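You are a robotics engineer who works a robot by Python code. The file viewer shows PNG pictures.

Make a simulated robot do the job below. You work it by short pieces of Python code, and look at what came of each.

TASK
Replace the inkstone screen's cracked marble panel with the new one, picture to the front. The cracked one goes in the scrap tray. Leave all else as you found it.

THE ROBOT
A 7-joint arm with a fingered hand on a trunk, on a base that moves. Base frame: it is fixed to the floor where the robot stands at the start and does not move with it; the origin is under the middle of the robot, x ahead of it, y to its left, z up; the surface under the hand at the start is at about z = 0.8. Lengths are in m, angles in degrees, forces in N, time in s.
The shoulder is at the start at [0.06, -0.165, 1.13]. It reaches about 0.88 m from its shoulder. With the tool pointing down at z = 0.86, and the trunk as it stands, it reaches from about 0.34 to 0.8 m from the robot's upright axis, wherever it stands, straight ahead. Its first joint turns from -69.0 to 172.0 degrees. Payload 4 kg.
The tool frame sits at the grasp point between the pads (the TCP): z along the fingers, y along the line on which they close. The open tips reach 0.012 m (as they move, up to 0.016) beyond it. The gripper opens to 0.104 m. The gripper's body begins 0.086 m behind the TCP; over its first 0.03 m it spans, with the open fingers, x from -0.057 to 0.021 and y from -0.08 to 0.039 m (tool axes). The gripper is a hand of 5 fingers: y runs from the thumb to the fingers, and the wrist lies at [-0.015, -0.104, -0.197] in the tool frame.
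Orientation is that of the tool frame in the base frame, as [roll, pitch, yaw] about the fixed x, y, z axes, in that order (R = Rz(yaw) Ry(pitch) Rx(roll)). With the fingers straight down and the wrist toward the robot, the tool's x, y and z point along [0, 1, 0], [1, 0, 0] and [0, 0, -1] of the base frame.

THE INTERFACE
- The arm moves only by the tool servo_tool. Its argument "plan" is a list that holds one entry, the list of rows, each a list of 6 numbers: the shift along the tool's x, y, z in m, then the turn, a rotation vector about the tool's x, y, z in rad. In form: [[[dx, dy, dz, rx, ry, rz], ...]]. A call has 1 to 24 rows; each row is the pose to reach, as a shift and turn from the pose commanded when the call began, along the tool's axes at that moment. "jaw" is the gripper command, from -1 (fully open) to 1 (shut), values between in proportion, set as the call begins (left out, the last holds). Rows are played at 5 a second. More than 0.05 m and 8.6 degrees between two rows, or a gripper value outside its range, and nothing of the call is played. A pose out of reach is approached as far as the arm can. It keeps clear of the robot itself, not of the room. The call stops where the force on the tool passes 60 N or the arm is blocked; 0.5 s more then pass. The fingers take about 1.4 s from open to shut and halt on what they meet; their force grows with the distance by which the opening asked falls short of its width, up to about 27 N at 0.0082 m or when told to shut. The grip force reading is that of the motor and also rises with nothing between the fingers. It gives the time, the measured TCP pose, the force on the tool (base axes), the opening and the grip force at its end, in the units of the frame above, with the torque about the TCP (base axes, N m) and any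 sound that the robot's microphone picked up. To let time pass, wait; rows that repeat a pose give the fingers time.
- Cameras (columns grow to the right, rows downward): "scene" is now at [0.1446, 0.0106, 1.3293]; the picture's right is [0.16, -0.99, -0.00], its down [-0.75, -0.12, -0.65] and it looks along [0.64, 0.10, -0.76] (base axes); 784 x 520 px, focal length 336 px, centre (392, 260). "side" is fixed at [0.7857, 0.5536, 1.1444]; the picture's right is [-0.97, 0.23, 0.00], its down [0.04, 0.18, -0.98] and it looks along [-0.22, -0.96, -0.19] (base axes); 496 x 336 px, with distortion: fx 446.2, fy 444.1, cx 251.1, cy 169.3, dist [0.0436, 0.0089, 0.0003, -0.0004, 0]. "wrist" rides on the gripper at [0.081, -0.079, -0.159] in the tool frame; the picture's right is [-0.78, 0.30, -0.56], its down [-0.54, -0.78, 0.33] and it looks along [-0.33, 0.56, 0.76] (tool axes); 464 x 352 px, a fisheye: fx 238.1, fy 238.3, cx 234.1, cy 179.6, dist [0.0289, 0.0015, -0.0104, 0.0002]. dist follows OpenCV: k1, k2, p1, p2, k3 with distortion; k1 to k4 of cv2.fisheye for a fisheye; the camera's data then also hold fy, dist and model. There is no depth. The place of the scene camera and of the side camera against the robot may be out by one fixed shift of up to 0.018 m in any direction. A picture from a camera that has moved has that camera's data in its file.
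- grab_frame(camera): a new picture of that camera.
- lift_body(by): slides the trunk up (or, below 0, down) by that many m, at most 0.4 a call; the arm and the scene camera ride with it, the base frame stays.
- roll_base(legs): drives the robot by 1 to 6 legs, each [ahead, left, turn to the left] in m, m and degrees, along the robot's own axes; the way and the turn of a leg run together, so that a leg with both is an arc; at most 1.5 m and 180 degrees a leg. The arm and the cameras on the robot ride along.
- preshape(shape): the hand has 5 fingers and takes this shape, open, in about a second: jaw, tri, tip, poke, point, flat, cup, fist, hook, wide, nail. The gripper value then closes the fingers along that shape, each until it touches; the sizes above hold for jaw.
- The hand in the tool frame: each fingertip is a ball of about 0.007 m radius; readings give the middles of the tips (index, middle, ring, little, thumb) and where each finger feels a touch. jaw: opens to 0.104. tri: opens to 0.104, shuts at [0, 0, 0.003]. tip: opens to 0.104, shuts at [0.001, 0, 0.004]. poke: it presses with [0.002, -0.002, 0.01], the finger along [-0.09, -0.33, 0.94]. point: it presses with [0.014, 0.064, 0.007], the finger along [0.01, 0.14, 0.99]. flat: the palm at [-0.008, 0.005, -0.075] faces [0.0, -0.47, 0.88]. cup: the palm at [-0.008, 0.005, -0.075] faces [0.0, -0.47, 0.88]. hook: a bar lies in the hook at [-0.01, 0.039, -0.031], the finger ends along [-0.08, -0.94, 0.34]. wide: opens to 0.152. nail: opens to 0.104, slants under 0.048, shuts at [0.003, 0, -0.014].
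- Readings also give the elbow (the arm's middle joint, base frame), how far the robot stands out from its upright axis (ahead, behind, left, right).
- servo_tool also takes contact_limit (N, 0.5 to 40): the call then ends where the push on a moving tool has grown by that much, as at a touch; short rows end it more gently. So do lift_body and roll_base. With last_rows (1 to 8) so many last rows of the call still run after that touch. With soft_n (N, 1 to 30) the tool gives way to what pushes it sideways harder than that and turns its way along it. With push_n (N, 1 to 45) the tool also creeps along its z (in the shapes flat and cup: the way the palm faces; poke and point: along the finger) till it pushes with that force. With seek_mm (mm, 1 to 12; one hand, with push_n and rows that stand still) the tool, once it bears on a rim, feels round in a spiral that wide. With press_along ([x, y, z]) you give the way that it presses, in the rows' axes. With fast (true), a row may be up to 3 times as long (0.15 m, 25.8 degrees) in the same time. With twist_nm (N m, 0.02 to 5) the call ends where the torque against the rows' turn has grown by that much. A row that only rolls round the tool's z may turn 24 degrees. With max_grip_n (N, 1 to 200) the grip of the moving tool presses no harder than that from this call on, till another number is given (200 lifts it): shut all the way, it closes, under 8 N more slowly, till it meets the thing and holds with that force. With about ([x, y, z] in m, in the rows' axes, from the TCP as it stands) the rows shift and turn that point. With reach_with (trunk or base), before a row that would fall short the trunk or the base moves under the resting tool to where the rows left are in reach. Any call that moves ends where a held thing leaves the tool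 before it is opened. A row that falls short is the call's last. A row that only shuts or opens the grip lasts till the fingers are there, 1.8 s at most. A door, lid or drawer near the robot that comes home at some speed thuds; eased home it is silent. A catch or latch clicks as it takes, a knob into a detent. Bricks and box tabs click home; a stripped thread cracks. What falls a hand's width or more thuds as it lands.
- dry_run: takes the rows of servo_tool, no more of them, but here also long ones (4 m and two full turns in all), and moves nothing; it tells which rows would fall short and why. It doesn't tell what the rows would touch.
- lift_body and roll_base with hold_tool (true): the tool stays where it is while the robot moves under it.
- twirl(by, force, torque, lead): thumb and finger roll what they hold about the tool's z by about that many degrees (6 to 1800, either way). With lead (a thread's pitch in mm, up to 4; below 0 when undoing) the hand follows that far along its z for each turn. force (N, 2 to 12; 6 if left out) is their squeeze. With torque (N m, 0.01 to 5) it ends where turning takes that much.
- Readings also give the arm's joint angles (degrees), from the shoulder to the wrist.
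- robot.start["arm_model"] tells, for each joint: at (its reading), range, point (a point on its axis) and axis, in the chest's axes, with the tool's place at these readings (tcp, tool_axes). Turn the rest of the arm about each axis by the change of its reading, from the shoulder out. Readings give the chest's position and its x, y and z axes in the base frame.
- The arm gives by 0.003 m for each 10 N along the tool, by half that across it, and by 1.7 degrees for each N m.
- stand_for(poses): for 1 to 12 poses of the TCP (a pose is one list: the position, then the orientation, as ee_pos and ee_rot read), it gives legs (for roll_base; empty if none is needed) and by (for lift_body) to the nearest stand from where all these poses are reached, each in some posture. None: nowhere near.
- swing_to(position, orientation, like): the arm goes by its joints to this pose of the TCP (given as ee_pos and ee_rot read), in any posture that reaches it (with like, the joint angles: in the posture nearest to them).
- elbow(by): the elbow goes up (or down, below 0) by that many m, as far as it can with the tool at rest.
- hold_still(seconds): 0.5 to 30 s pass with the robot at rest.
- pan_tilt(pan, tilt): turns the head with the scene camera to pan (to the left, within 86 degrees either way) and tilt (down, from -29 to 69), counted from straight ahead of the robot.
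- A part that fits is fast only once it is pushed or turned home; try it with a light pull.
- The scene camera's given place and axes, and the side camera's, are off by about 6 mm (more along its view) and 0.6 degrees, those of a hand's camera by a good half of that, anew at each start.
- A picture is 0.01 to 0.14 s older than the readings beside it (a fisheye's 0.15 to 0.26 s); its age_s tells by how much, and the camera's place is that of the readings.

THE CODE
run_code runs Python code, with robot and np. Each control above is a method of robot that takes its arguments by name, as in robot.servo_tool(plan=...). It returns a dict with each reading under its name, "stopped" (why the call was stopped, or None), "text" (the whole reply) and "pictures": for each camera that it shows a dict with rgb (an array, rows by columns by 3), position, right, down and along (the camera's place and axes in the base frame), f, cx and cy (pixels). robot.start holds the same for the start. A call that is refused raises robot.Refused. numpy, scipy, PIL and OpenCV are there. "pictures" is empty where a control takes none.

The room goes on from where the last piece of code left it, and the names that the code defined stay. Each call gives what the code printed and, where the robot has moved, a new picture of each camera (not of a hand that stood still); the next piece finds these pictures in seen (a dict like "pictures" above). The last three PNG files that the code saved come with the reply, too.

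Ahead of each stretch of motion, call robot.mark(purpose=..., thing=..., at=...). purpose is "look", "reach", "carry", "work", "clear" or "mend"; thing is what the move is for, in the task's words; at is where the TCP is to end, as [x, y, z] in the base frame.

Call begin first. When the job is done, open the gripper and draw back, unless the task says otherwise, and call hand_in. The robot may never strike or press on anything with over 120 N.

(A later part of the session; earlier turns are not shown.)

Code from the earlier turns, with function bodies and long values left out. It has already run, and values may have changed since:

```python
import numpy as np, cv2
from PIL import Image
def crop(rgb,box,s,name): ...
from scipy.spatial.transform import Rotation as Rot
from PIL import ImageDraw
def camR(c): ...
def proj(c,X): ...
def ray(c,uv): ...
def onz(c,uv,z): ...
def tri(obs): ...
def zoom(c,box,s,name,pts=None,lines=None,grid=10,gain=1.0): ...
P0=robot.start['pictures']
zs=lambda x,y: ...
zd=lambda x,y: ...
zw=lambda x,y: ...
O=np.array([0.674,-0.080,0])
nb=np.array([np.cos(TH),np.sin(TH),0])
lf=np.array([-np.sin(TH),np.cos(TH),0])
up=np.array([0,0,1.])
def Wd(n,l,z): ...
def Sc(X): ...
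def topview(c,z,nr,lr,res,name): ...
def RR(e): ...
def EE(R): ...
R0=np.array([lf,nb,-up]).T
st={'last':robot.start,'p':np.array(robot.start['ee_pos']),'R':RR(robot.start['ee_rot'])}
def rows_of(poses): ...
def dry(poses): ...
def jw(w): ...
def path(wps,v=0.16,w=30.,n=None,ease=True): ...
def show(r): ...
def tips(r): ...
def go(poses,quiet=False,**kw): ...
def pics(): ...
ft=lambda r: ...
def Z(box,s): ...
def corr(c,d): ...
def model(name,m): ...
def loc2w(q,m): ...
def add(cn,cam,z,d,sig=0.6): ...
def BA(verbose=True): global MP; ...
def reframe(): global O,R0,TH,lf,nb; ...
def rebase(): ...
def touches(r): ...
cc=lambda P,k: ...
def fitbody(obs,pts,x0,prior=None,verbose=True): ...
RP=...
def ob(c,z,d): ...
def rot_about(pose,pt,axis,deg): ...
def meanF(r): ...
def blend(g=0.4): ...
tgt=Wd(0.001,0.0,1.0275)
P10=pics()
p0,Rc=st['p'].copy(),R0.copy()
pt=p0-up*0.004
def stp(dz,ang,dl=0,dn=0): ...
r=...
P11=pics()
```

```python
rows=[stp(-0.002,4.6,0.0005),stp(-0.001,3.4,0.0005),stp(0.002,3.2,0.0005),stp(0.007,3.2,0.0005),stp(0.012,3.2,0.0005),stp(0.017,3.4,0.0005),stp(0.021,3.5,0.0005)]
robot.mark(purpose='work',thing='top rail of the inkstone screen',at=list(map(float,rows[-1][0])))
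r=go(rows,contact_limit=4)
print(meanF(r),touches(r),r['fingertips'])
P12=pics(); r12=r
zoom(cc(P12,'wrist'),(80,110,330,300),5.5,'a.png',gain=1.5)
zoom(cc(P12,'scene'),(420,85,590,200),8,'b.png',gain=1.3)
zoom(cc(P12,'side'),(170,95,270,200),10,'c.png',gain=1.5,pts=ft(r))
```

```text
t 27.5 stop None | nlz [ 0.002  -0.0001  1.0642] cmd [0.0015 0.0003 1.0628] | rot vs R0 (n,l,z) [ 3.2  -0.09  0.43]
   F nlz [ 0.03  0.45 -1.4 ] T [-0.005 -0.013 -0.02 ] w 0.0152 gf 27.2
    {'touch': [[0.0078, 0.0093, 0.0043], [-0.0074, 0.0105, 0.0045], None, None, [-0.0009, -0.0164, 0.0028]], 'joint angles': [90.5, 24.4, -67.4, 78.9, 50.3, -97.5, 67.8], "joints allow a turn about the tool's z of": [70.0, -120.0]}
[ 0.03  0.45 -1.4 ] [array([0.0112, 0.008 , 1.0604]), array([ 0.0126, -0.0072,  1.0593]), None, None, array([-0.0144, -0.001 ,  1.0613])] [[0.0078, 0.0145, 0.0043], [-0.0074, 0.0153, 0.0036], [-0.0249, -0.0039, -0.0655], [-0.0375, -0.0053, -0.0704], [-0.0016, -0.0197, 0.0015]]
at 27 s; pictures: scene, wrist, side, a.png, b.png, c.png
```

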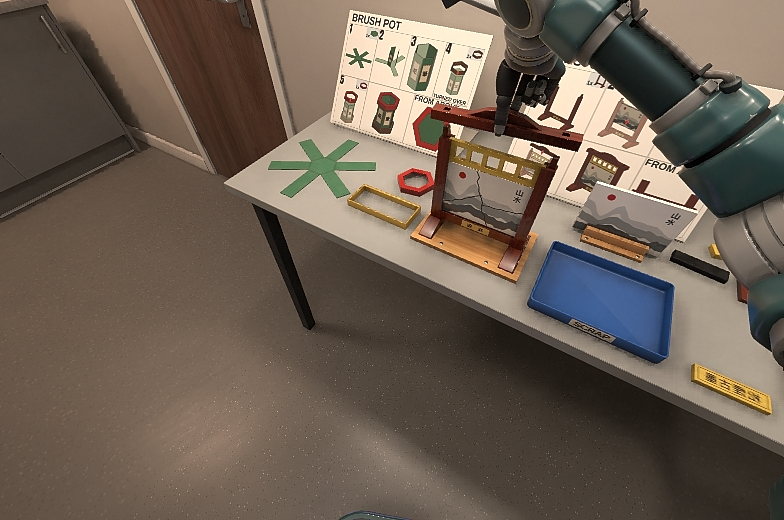

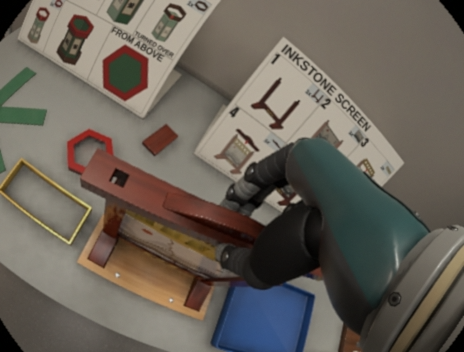

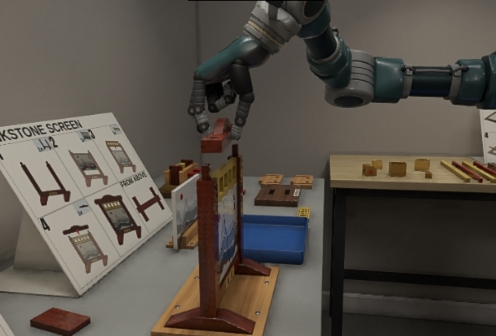

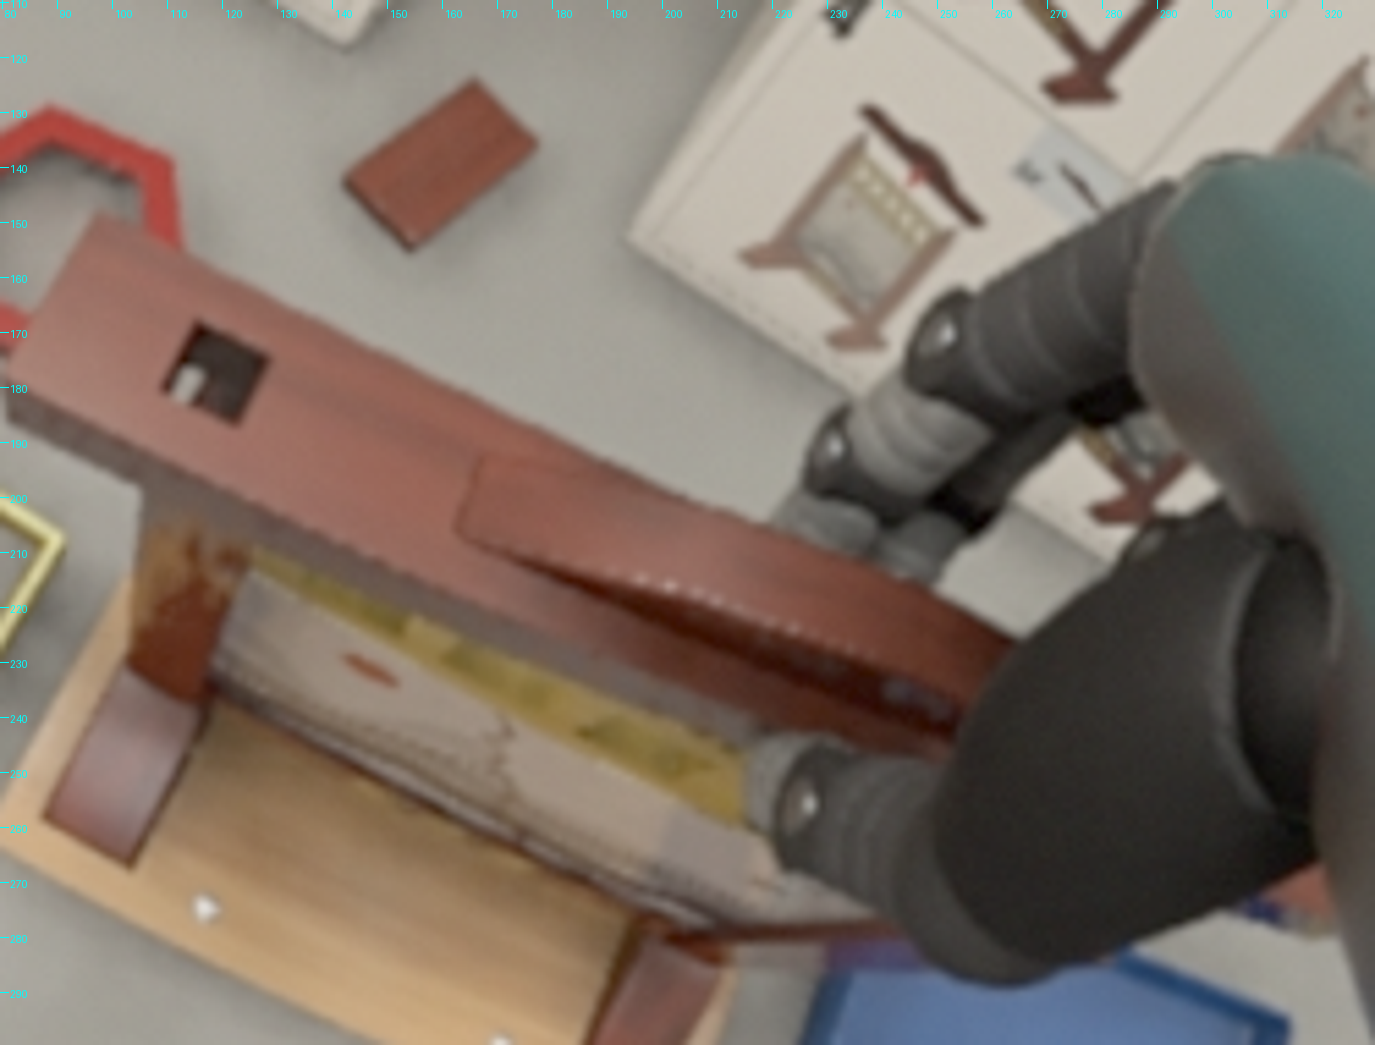

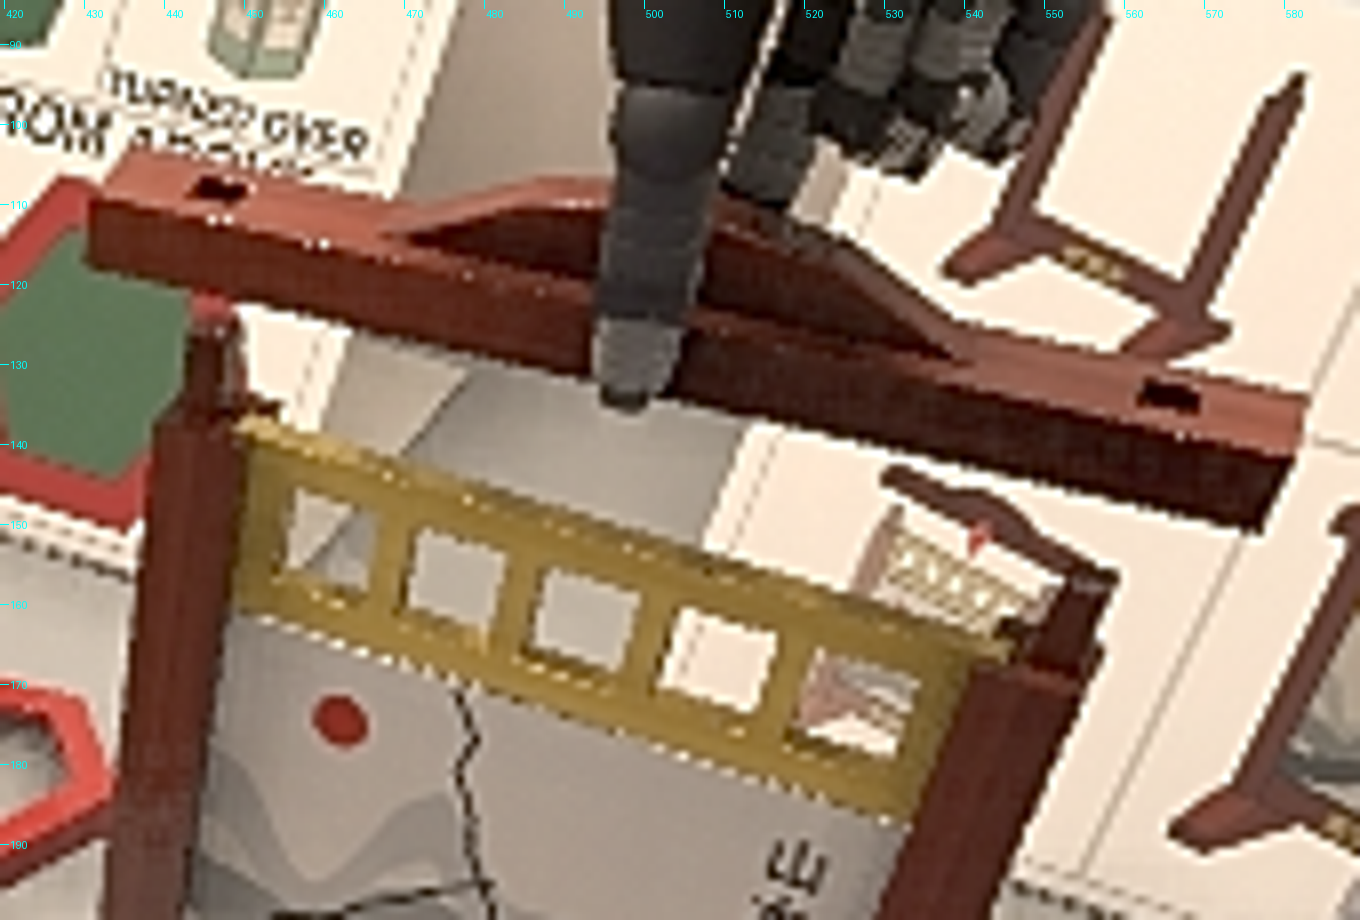

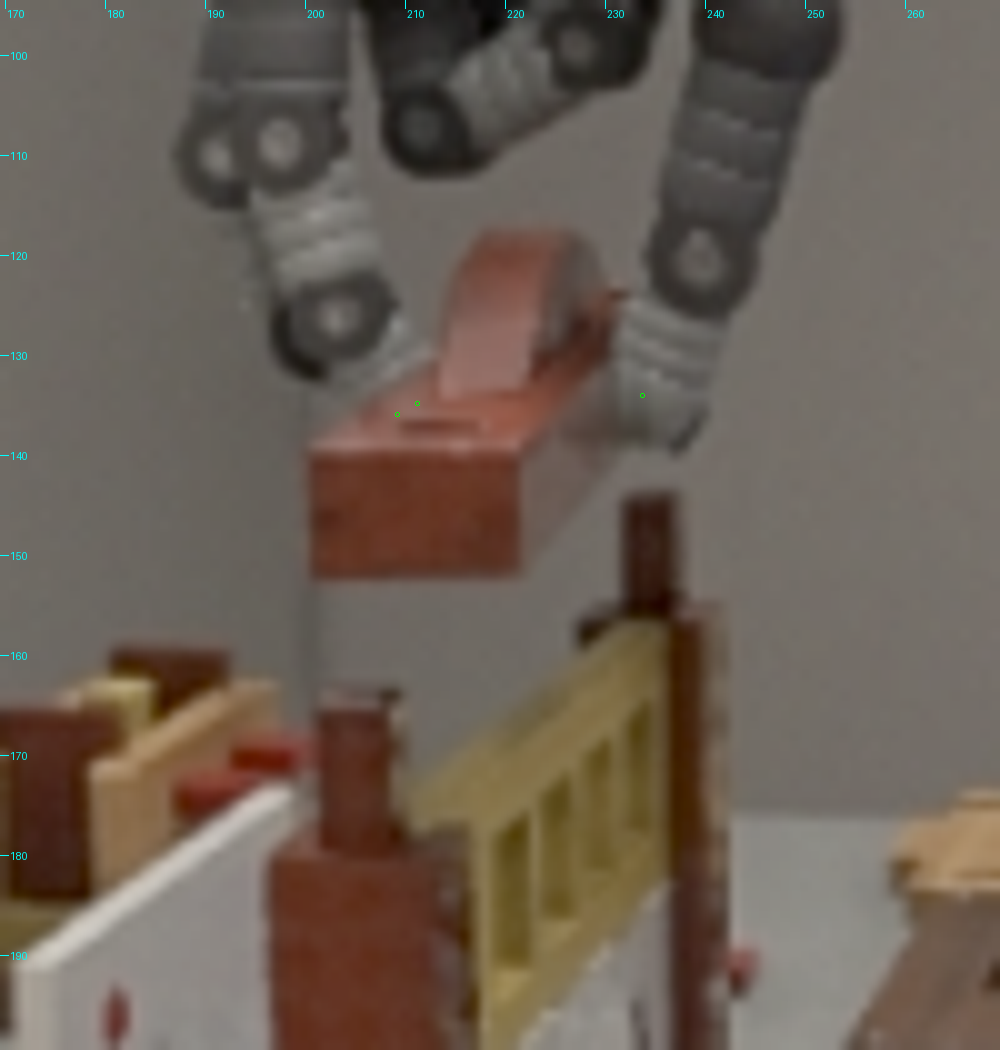

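```python
o=ob(cc(P12,'wrist'),Z((80,110),5.5),{'FL':(6,375),'BL':(98,208),'FLb':(6,418),'mL':(216,374)})
o+=ob(cc(P12,'scene'),Z((420,85),8),{'FL':(88,198),'BL':(135,152),'FLb':(86,265),'BR':(1308,398),'FR':(1297,455),'FRb':(1260,533),'mL':(218,188),'mR':(1168,396)})
o+=ob(cc(P12,'side'),Z((170,95),10),{'BL':(308,448),'FL':(520,448),'BLb':(311,578),'FLb':(521,578)})
x,f=fitbody(o,RP,[0,0,1.05,0,0,5]); print(f((0,0.094,0)),f((0,-0.094,0)))
xr12=x
```

```text
pose [-0.006   0.0011  1.0565 -0.7944  1.0785  4.0768] sd [0.0019 0.0004 0.001  0.507  0.9496 0.9829]
[[0.1, 0.1], [2.3, 1.1], [1.3, 0.7], [0.6, 0.8], [-0.8, -0.8], [-0.7, -1.2], [-1.2, -0.3], [-0.8, -0.9], [-1.8, -0.0], [-1.4, -0.4], [-1.1, 0.1], [-1.1, -0.3], [-0.4, 0.3], [-0.4, 0.1], [-0.1, -0.3], [-0.1, -0.5]]
[-0.0127  0.0948  1.0552] [ 0.0007 -0.0927  1.0577]
at 27 s; pictures: none, as the robot has not moved
```

```python
topview(cc(P0,'scene'),0.80,(-0.2,0.1),(-0.45,0.5),0.0007,'a.png')
topview(cc(P0,'wrist'),0.80,(-0.2,0.1),(-0.45,0.5),0.0007,'b.png')
```

```text
at 27 s; pictures: a.png, b.png
```

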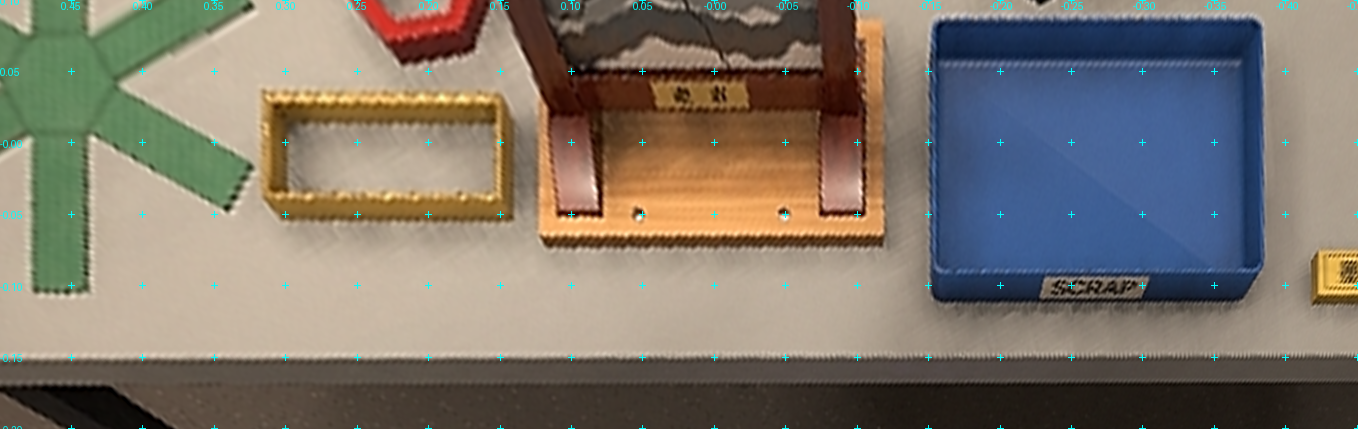

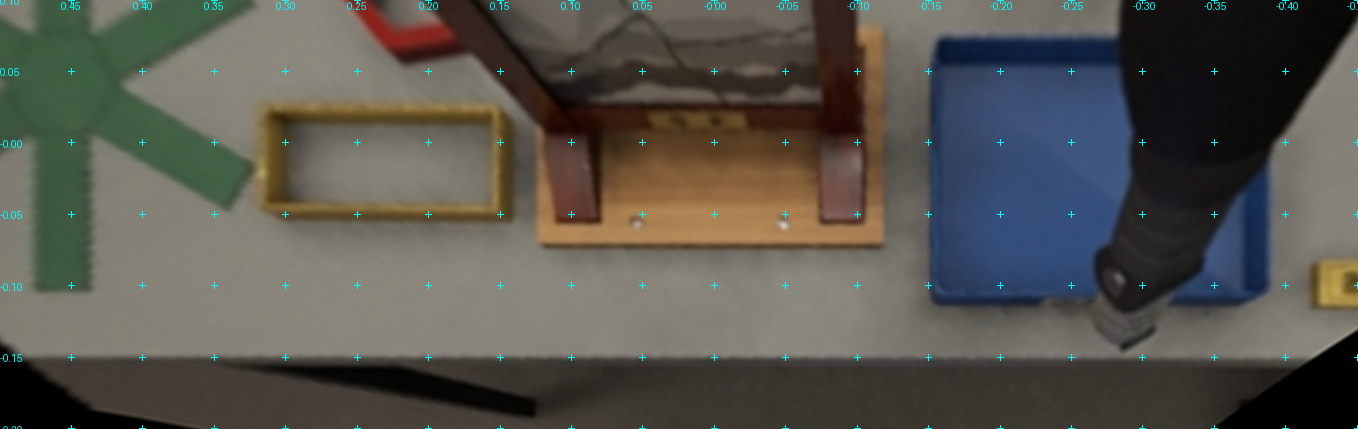

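```python
def Rn(rn_=0,rl_=0,rz_=0,R=None):
    R=R0 if R is None else R
    return Rot.from_rotvec(up*rz_,degrees=True).as_matrix()@Rot.from_rotvec(lf*rl_,degrees=True).as_matrix()@Rot.from_rotvec(nb*rn_,degrees=True).as_matrix()@R
Rr=Rn(4.0,0,-5.5)
blend()
robot.mark(purpose='carry',thing='top rail of the inkstone screen',at=list(map(float,Wd(-0.112,0,0.811))))
r=go(path([(Wd(-0.065,0,1.055),Rn(3.8,0,-2)),(Wd(-0.108,0,0.96),Rr),(Wd(-0.112,0,0.826),Rr)],v=0.15))
P13=pics()
zoom(cc(P13,'wrist'),(60,110,340,330),5,'a.png',gain=1.5)
zoom(cc(P13,'scene'),(380,190,560,320),7,'b.png',gain=1.3)
zoom(cc(P13,'side'),(220,220,360,336),8,'c.png',gain=1.5,pts=ft(r))
```

```text
t 30.8 stop None | nlz [-0.1124  0.      0.8262] cmd [-0.112  0.     0.826] | rot vs R0 (n,l,z) [ 4.11  0.01 -5.35]
   F nlz [ 1.03 -0.65 -1.2 ] T [-0.009 -0.004 -0.02 ] w 0.0155 gf 26.9
    {'touch': [[0.0092, 0.0102, 0.0038], [-0.0068, 0.0099, 0.0028], None, None, [0.0022, -0.0157, 0.0035]], 'joint angles': [70.1, 28.4, -83.9, 101.6, 35.2, -93.0, 100.9], "joints allow a turn about the tool's z of": [90.0, -240.0]}
at 31 s; pictures: scene, wrist, side, a.png, b.png, c.png
```

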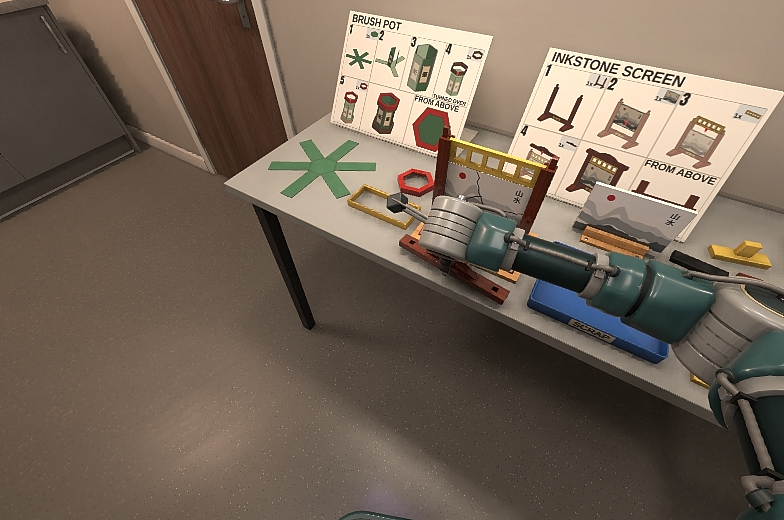

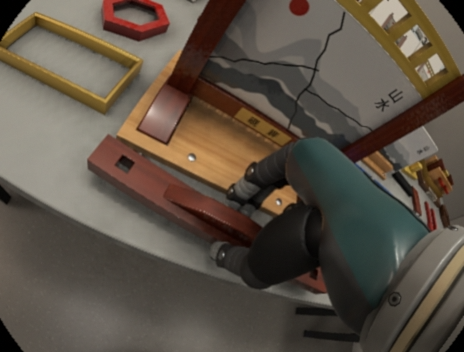

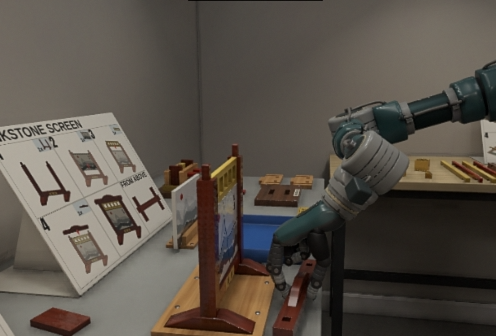

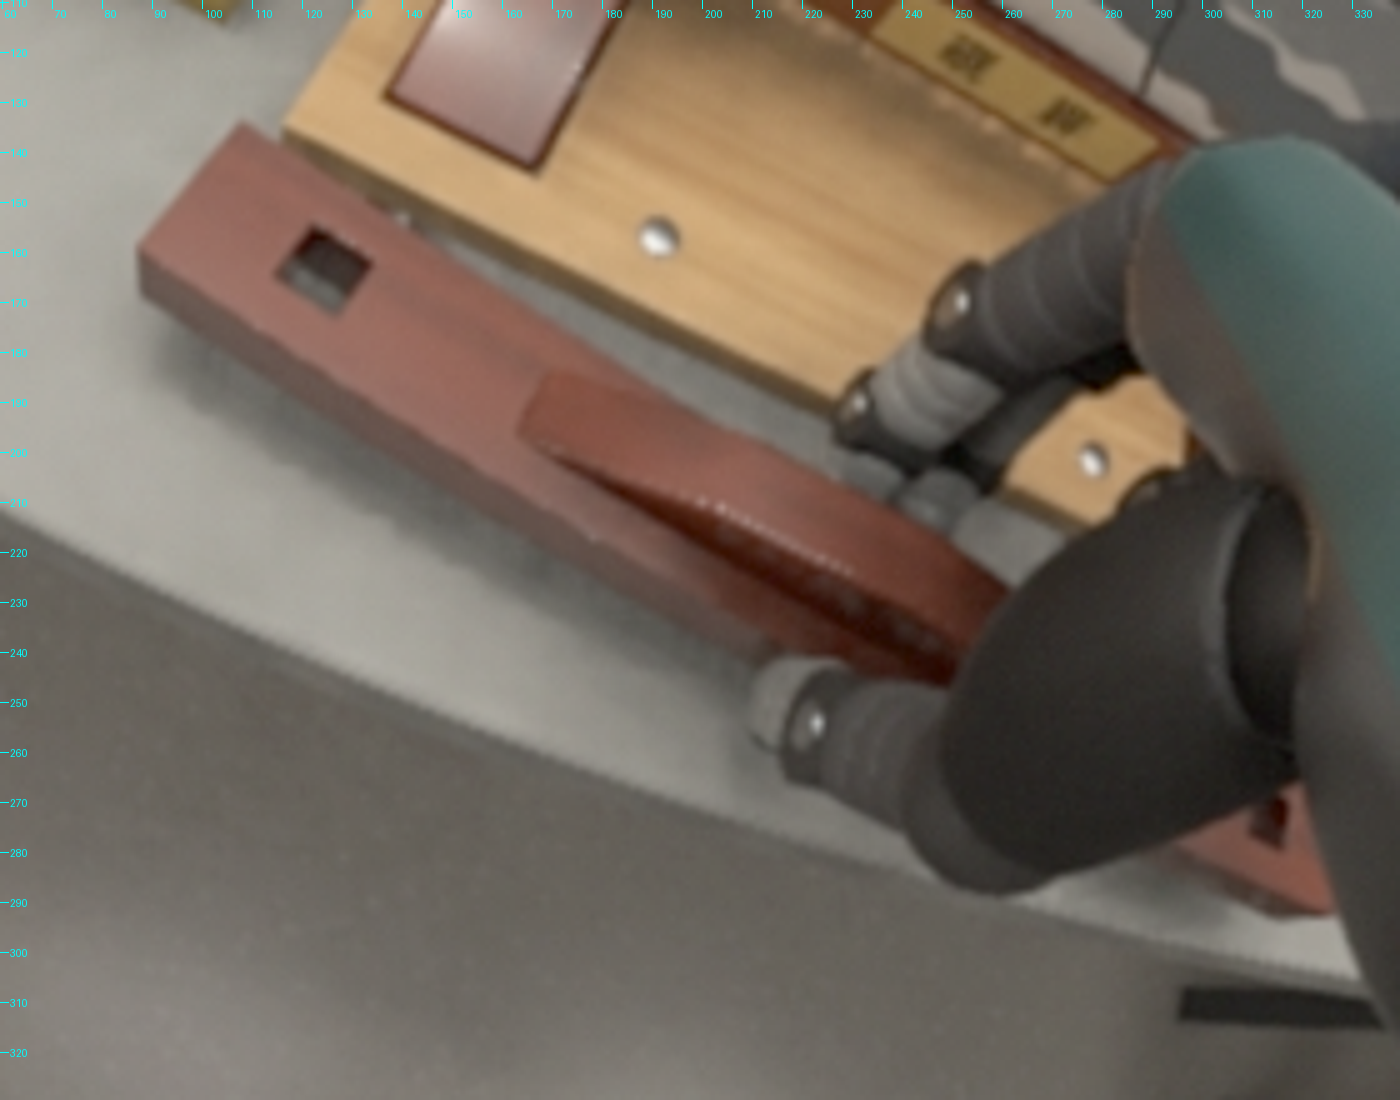

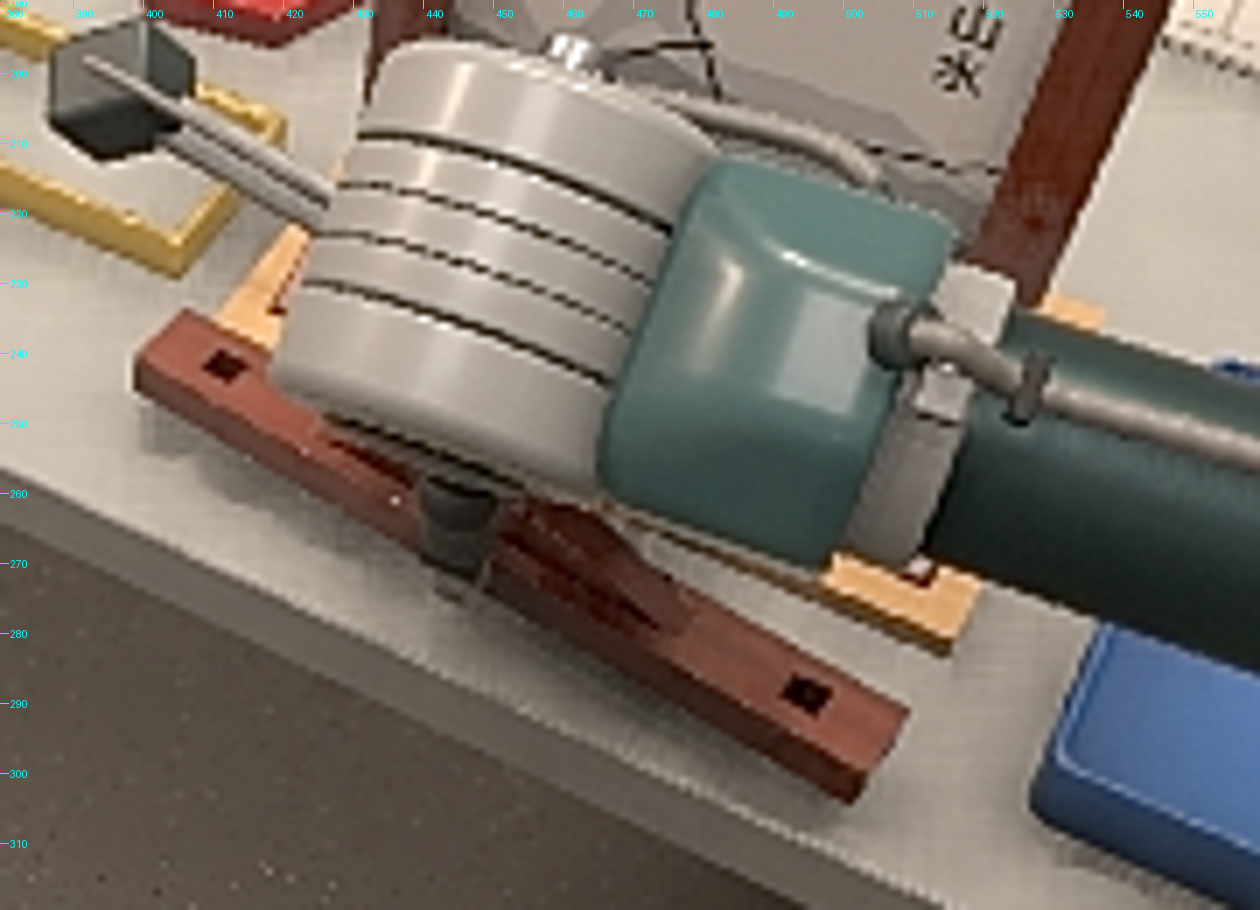

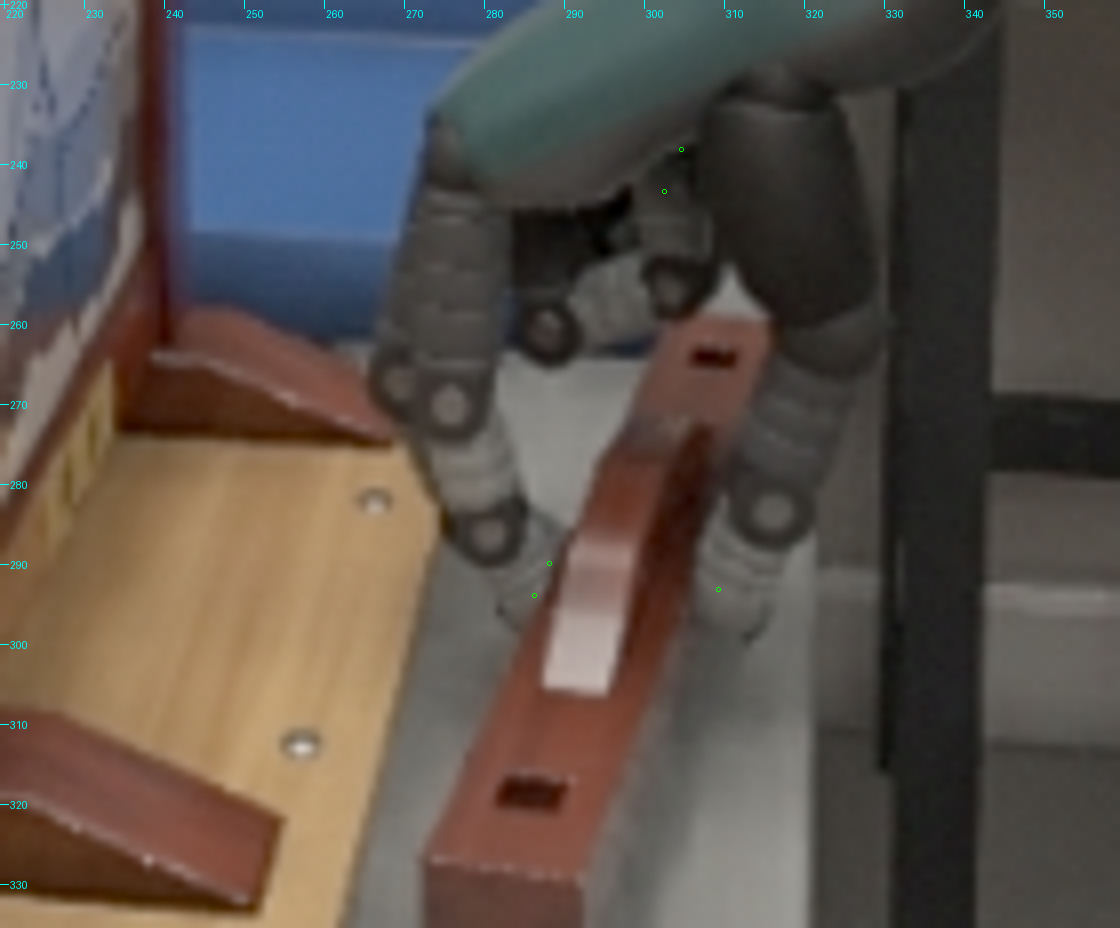

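```python
o=ob(cc(P13,'wrist'),Z((60,110),5),{'FL':(138,248),'BL':(243,121),'FLb':(141,295),'mL':(324,269),'mR':(1270,822)})
o+=ob(cc(P13,'scene'),Z((380,190),7),{'FL':(134,358),'BL':(186,309),'FLb':(135,390),'BR':(908,712),'FR':(866,770),'FRb':(853,805),'mL':(226,366),'mR':(806,693)})
o+=ob(cc(P13,'side'),Z((220,220),8),{'BL':(423,857),'FL':(585,878),'mL':(531,792),'mR':(714,356)})
x,f=fitbody(o,RP,[-0.115,0,0.815,0,0,-4]); print(f((0,0.094,0)),f((0,-0.094,0)))
```

```text
pose [-0.117   0.0047  0.8166  0.7917  1.4784 -6.8299] sd [0.0004 0.0002 0.0003 0.1938 1.2598 0.1505]
[[0.7, 0.2], [0.9, 0.3], [0.2, 0.2], [0.8, 0.4], [0.2, -0.7], [-0.2, -1.2], [-0.2, -1.0], [-0.6, -0.8], [-0.8, -0.8], [-1.1, -0.1], [-1.5, -0.4], [-0.6, -0.6], [-0.9, -0.3], [0.4, 0.1], [0.2, 0.1], [0.7, 0.4], [0.4, 0.3]]
[-0.1059  0.098   0.8178] [-0.1282 -0.0886  0.8155]
at 31 s; pictures: none, as the robot has not moved
```

```python
Rr=Rn(3.3,0,0.5)
tg=Wd(-0.111,0,0.805)
robot.mark(purpose='carry',thing='top rail of the inkstone screen',at=list(map(float,Wd(-0.111,0,0.810))))
r=go([(Wd(-0.1115,0,0.822),Rn(3.8,0,-3.5)),(Wd(-0.111,0,0.818),Rn(3.5,0,-1)),(Wd(-0.111,0,0.814),Rr),(Wd(-0.111,0,0.811),Rr),(Wd(-0.111,0,0.808),Rr),(tg,Rr)],contact_limit=3,max_grip_n=15)
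print(touches(r),r['fingertips'])
```

```text
t 32.6 stop stopped in row 6: the force on the tool changed by as much as was asked; the commanded pose now lies on the row's line, as far along as the tool got | nlz [-0.1115 -0.0003  0.8117] cmd [-0.1115 -0.0003  0.8117] | rot vs R0 (n,l,z) [3.6  0.11 0.34]
   F nlz [-0.52  0.97 -1.5 ] T [-0.032 -0.002 -0.03 ] w 0.0182 gf 15.0
    {'touch': [[0.0099, 0.0104, 0.0038], [-0.0093, 0.0113, 0.0043], None, None, [0.0011, -0.0147, 0.0028]], 'joint angles': [69.1, 29.8, -84.9, 101.8, 34.0, -88.2, 96.3], "joints allow a turn about the tool's z of": [100.0, -230.0], 'stopped in row 6': "the force on the tool changed by as much as was asked; the commanded pose now lies on the row's line, as far along as the tool got"}
[array([-0.1012,  0.0099,  0.8085]), array([-0.1002, -0.0092,  0.8068]), None, None, array([-0.1262,  0.0009,  0.809 ])] [[0.01, 0.0154, 0.0041], [-0.0087, 0.015, 0.0038], [-0.0249, -0.0039, -0.0655], [-0.0375, -0.0053, -0.0704], [0.001, -0.0199, 0.0028]]
at 33 s; pictures: scene, wrist, side
```

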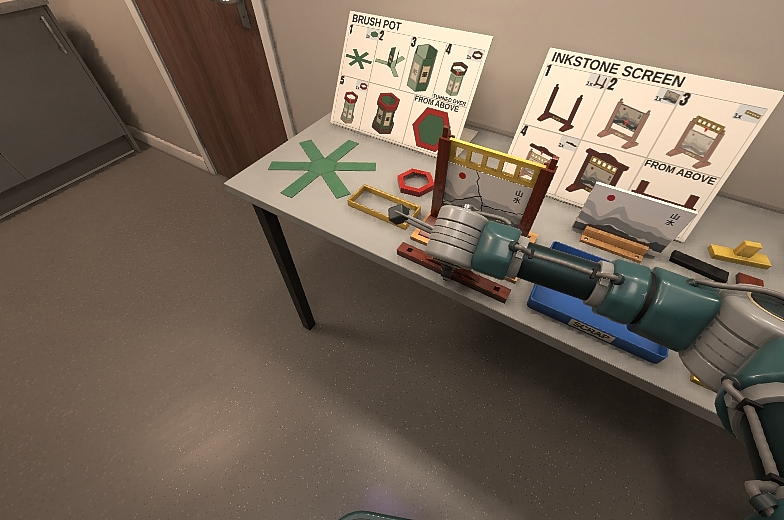

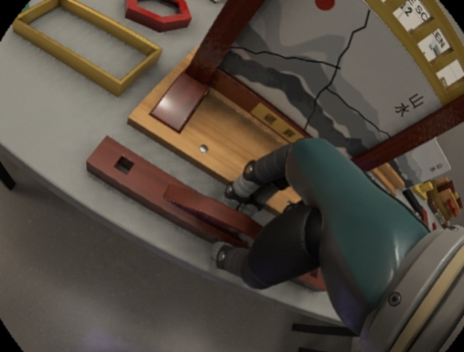

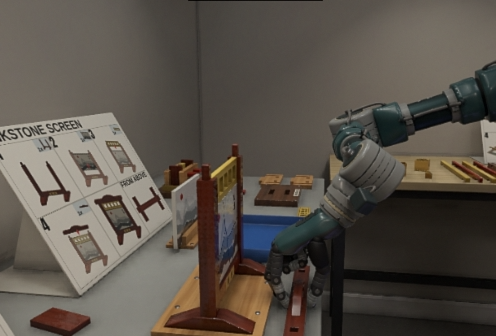

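```python
P14=dict(seen); r14=r
def frontview(c,n,lr,zr,res,name,step=0.01,gain=1.3):
    ls=np.arange(lr[1],lr[0],-res); zz=np.arange(zr[1],zr[0],-res)
    Zz,L=np.meshgrid(zz,ls,indexing='ij')
    X=O+n*nb+L[...,None]*lf+Zz[...,None]*up
    uv=proj(c,X.reshape(-1,3)).reshape(*L.shape,2).astype(np.float32)
    rgb=(255*(c['rgb']/255.)**(1/gain)).astype(np.uint8)
    im=Image.fromarray(cv2.remap(rgb,uv[...,0],uv[...,1],cv2.INTER_CUBIC)); d=ImageDraw.Draw(im)
    for z in np.arange(np.ceil(zr[0]/step)*step,zr[1],step):
        y=(zr[1]-z)/res; d.text((0,y-5),'%.3f'%z,fill=(0,255,255))
        for l in np.arange(np.ceil(lr[0]/step)*step,lr[1],step):
            x=(lr[1]-l)/res; d.line([x-2,y,x+2,y],fill=(0,255,255)); d.line([x,y-2,x,y+2],fill=(0,255,255))
    for l in np.arange(np.ceil(lr[0]/step)*step,lr[1],step):
        d.text(((lr[1]-l)/res-12,0),'%.2f'%l,fill=(0,255,255))
    im.save(name)
frontview(cc(P14,'scene'),-0.004,(-0.12,0.12),(0.93,1.045),0.0002,'a.png')
frontview(cc(P13,'wrist'),-0.004,(-0.12,0.12),(0.83,1.045),0.0002,'b.png')
frontview(cc(P0,'wrist'),-0.004,(-0.12,0.12),(0.83,1.045),0.0002,'c.png')
```

```text
at 33 s; pictures: a.png, b.png, c.png
```

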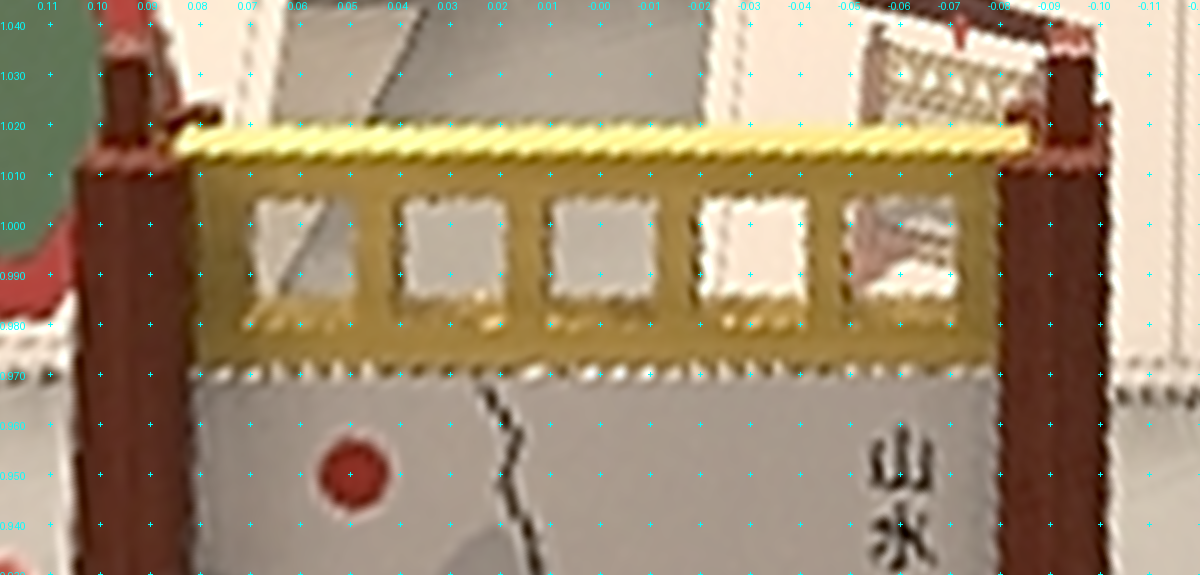

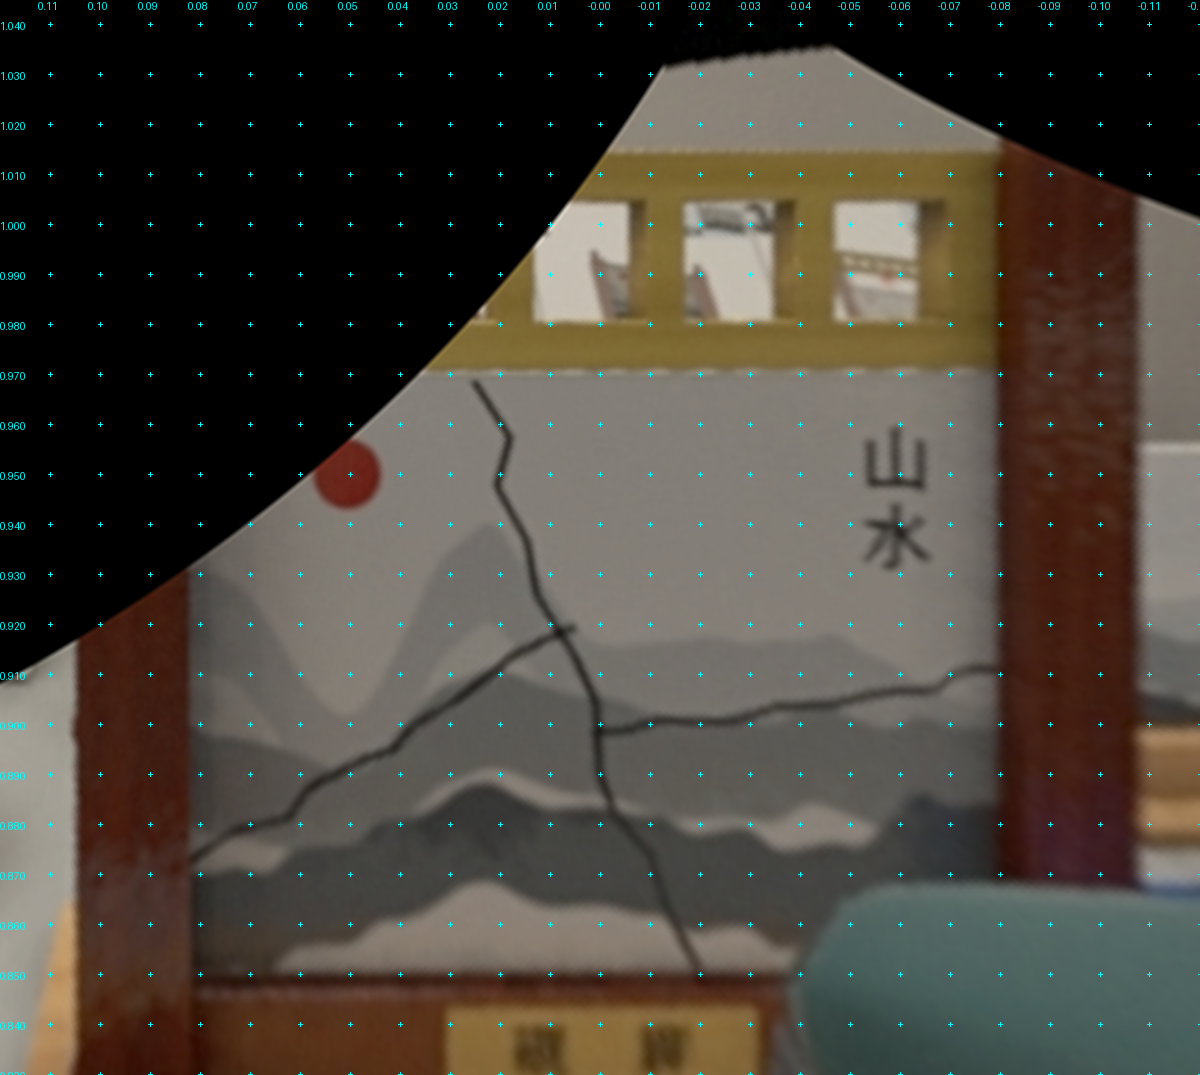

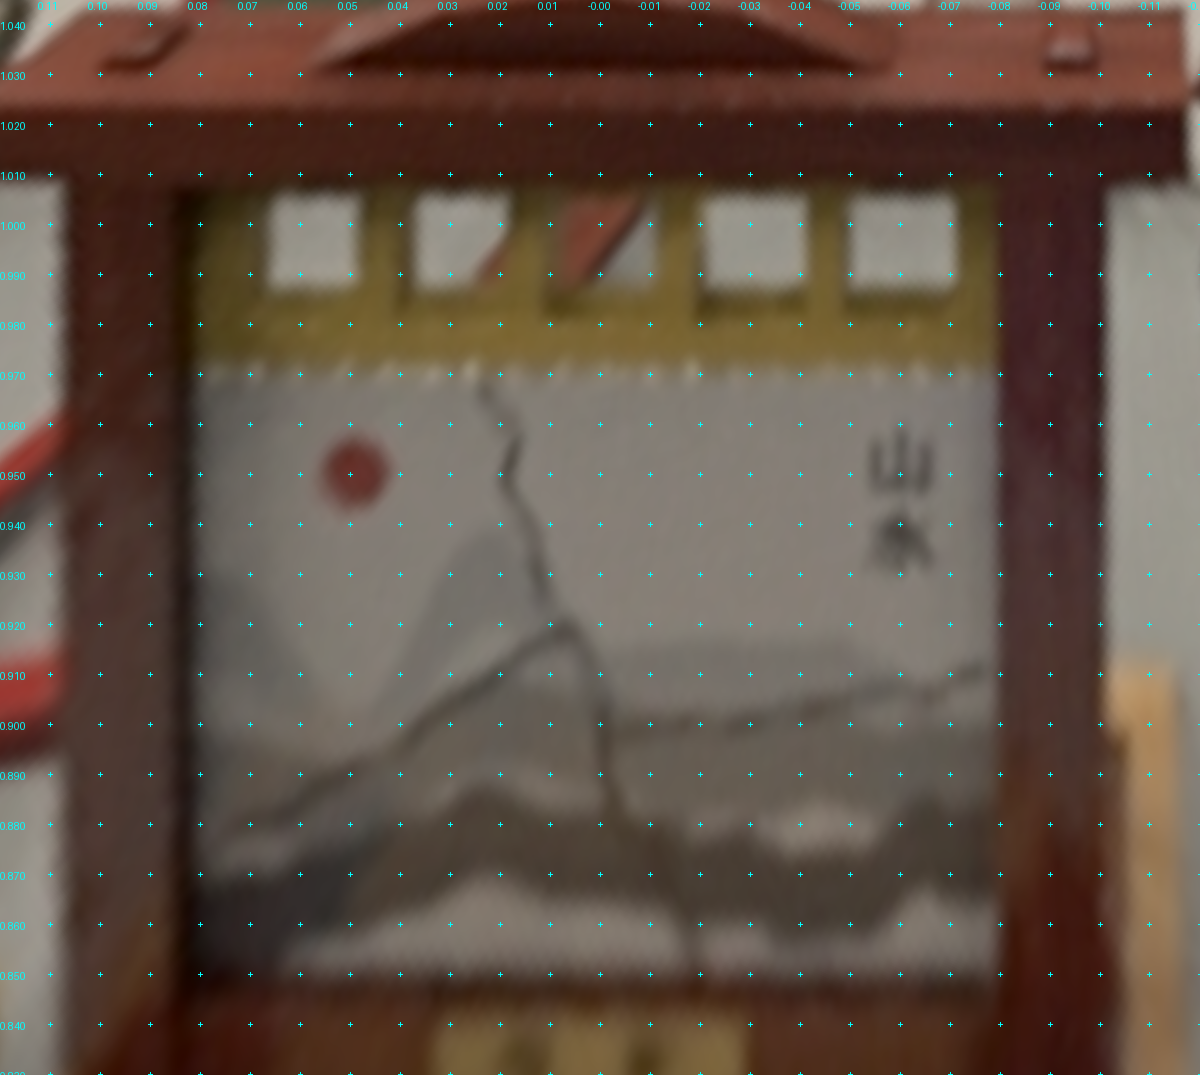

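```python
p0,Rc=st['p'].copy(),st['R'].copy()
robot.mark(purpose='clear',thing='top rail of the inkstone screen',at=list(map(float,Wd(-0.112,0,0.86))))
r=go([(p0,Rc)],jaw=jw(0.042))
tg=Wd(0.0,0.0,1.045)
robot.mark(purpose='reach',thing='lattice of the inkstone screen',at=list(map(float,tg)))
r=go(path([(Wd(-0.112,0,0.87),Rn(2.5,0,0.3)),(Wd(-0.105,0,0.98),R0),(Wd(-0.06,0,1.05),R0),(tg,R0)],v=0.17))
P15=pics(); r15=r
zoom(cc(P15,'wrist'),(60,130,340,340),5,'a.png',gain=1.5)
zoom(cc(P15,'scene'),(380,190,560,320),7,'b.png',gain=1.3)
zoom(cc(P15,'side'),(170,110,330,336),5,'c.png',gain=1.5,pts=ft(r))
```

```text
t 34.3 stop None | nlz [-0.1129  0.0014  0.8132] cmd [-0.1115 -0.0003  0.8117] | rot vs R0 (n,l,z) [3.7  0.01 0.44]
   F nlz [-3.6  -0.22  2.3 ] T [-0.018 -0.138 -0.05 ] w 0.0435 gf 0.1
    {'mean force': [-1.47, 0.43, 1.34], 'touch': [None, [-0.0094, 0.0412, 0.0024], None, None, None], 'joint angles': [69.1, 29.7, -84.9, 101.8, 33.9, -88.3, 96.4], "joints allow a turn about the tool's z of": [100.0, -230.0]}
t 37.3 stop None | nlz [ 0.0015 -0.0001  1.0472] cmd [0.    0.    1.045] | rot vs R0 (n,l,z) [ 0.1  -0.2   0.14]
   F nlz [-0.42 -0.29 -0.3 ] T [ 0.024  0.021 -0.01 ] w 0.0429 gf 0.1
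    {'joint angles': [92.8, 24.1, -73.8, 78.1, 52.5, -96.2, 69.2], "joints allow a turn about the tool's z of": [70.0, -120.0]}
at 37 s; pictures: scene, wrist, side, a.png, b.png, c.png
```

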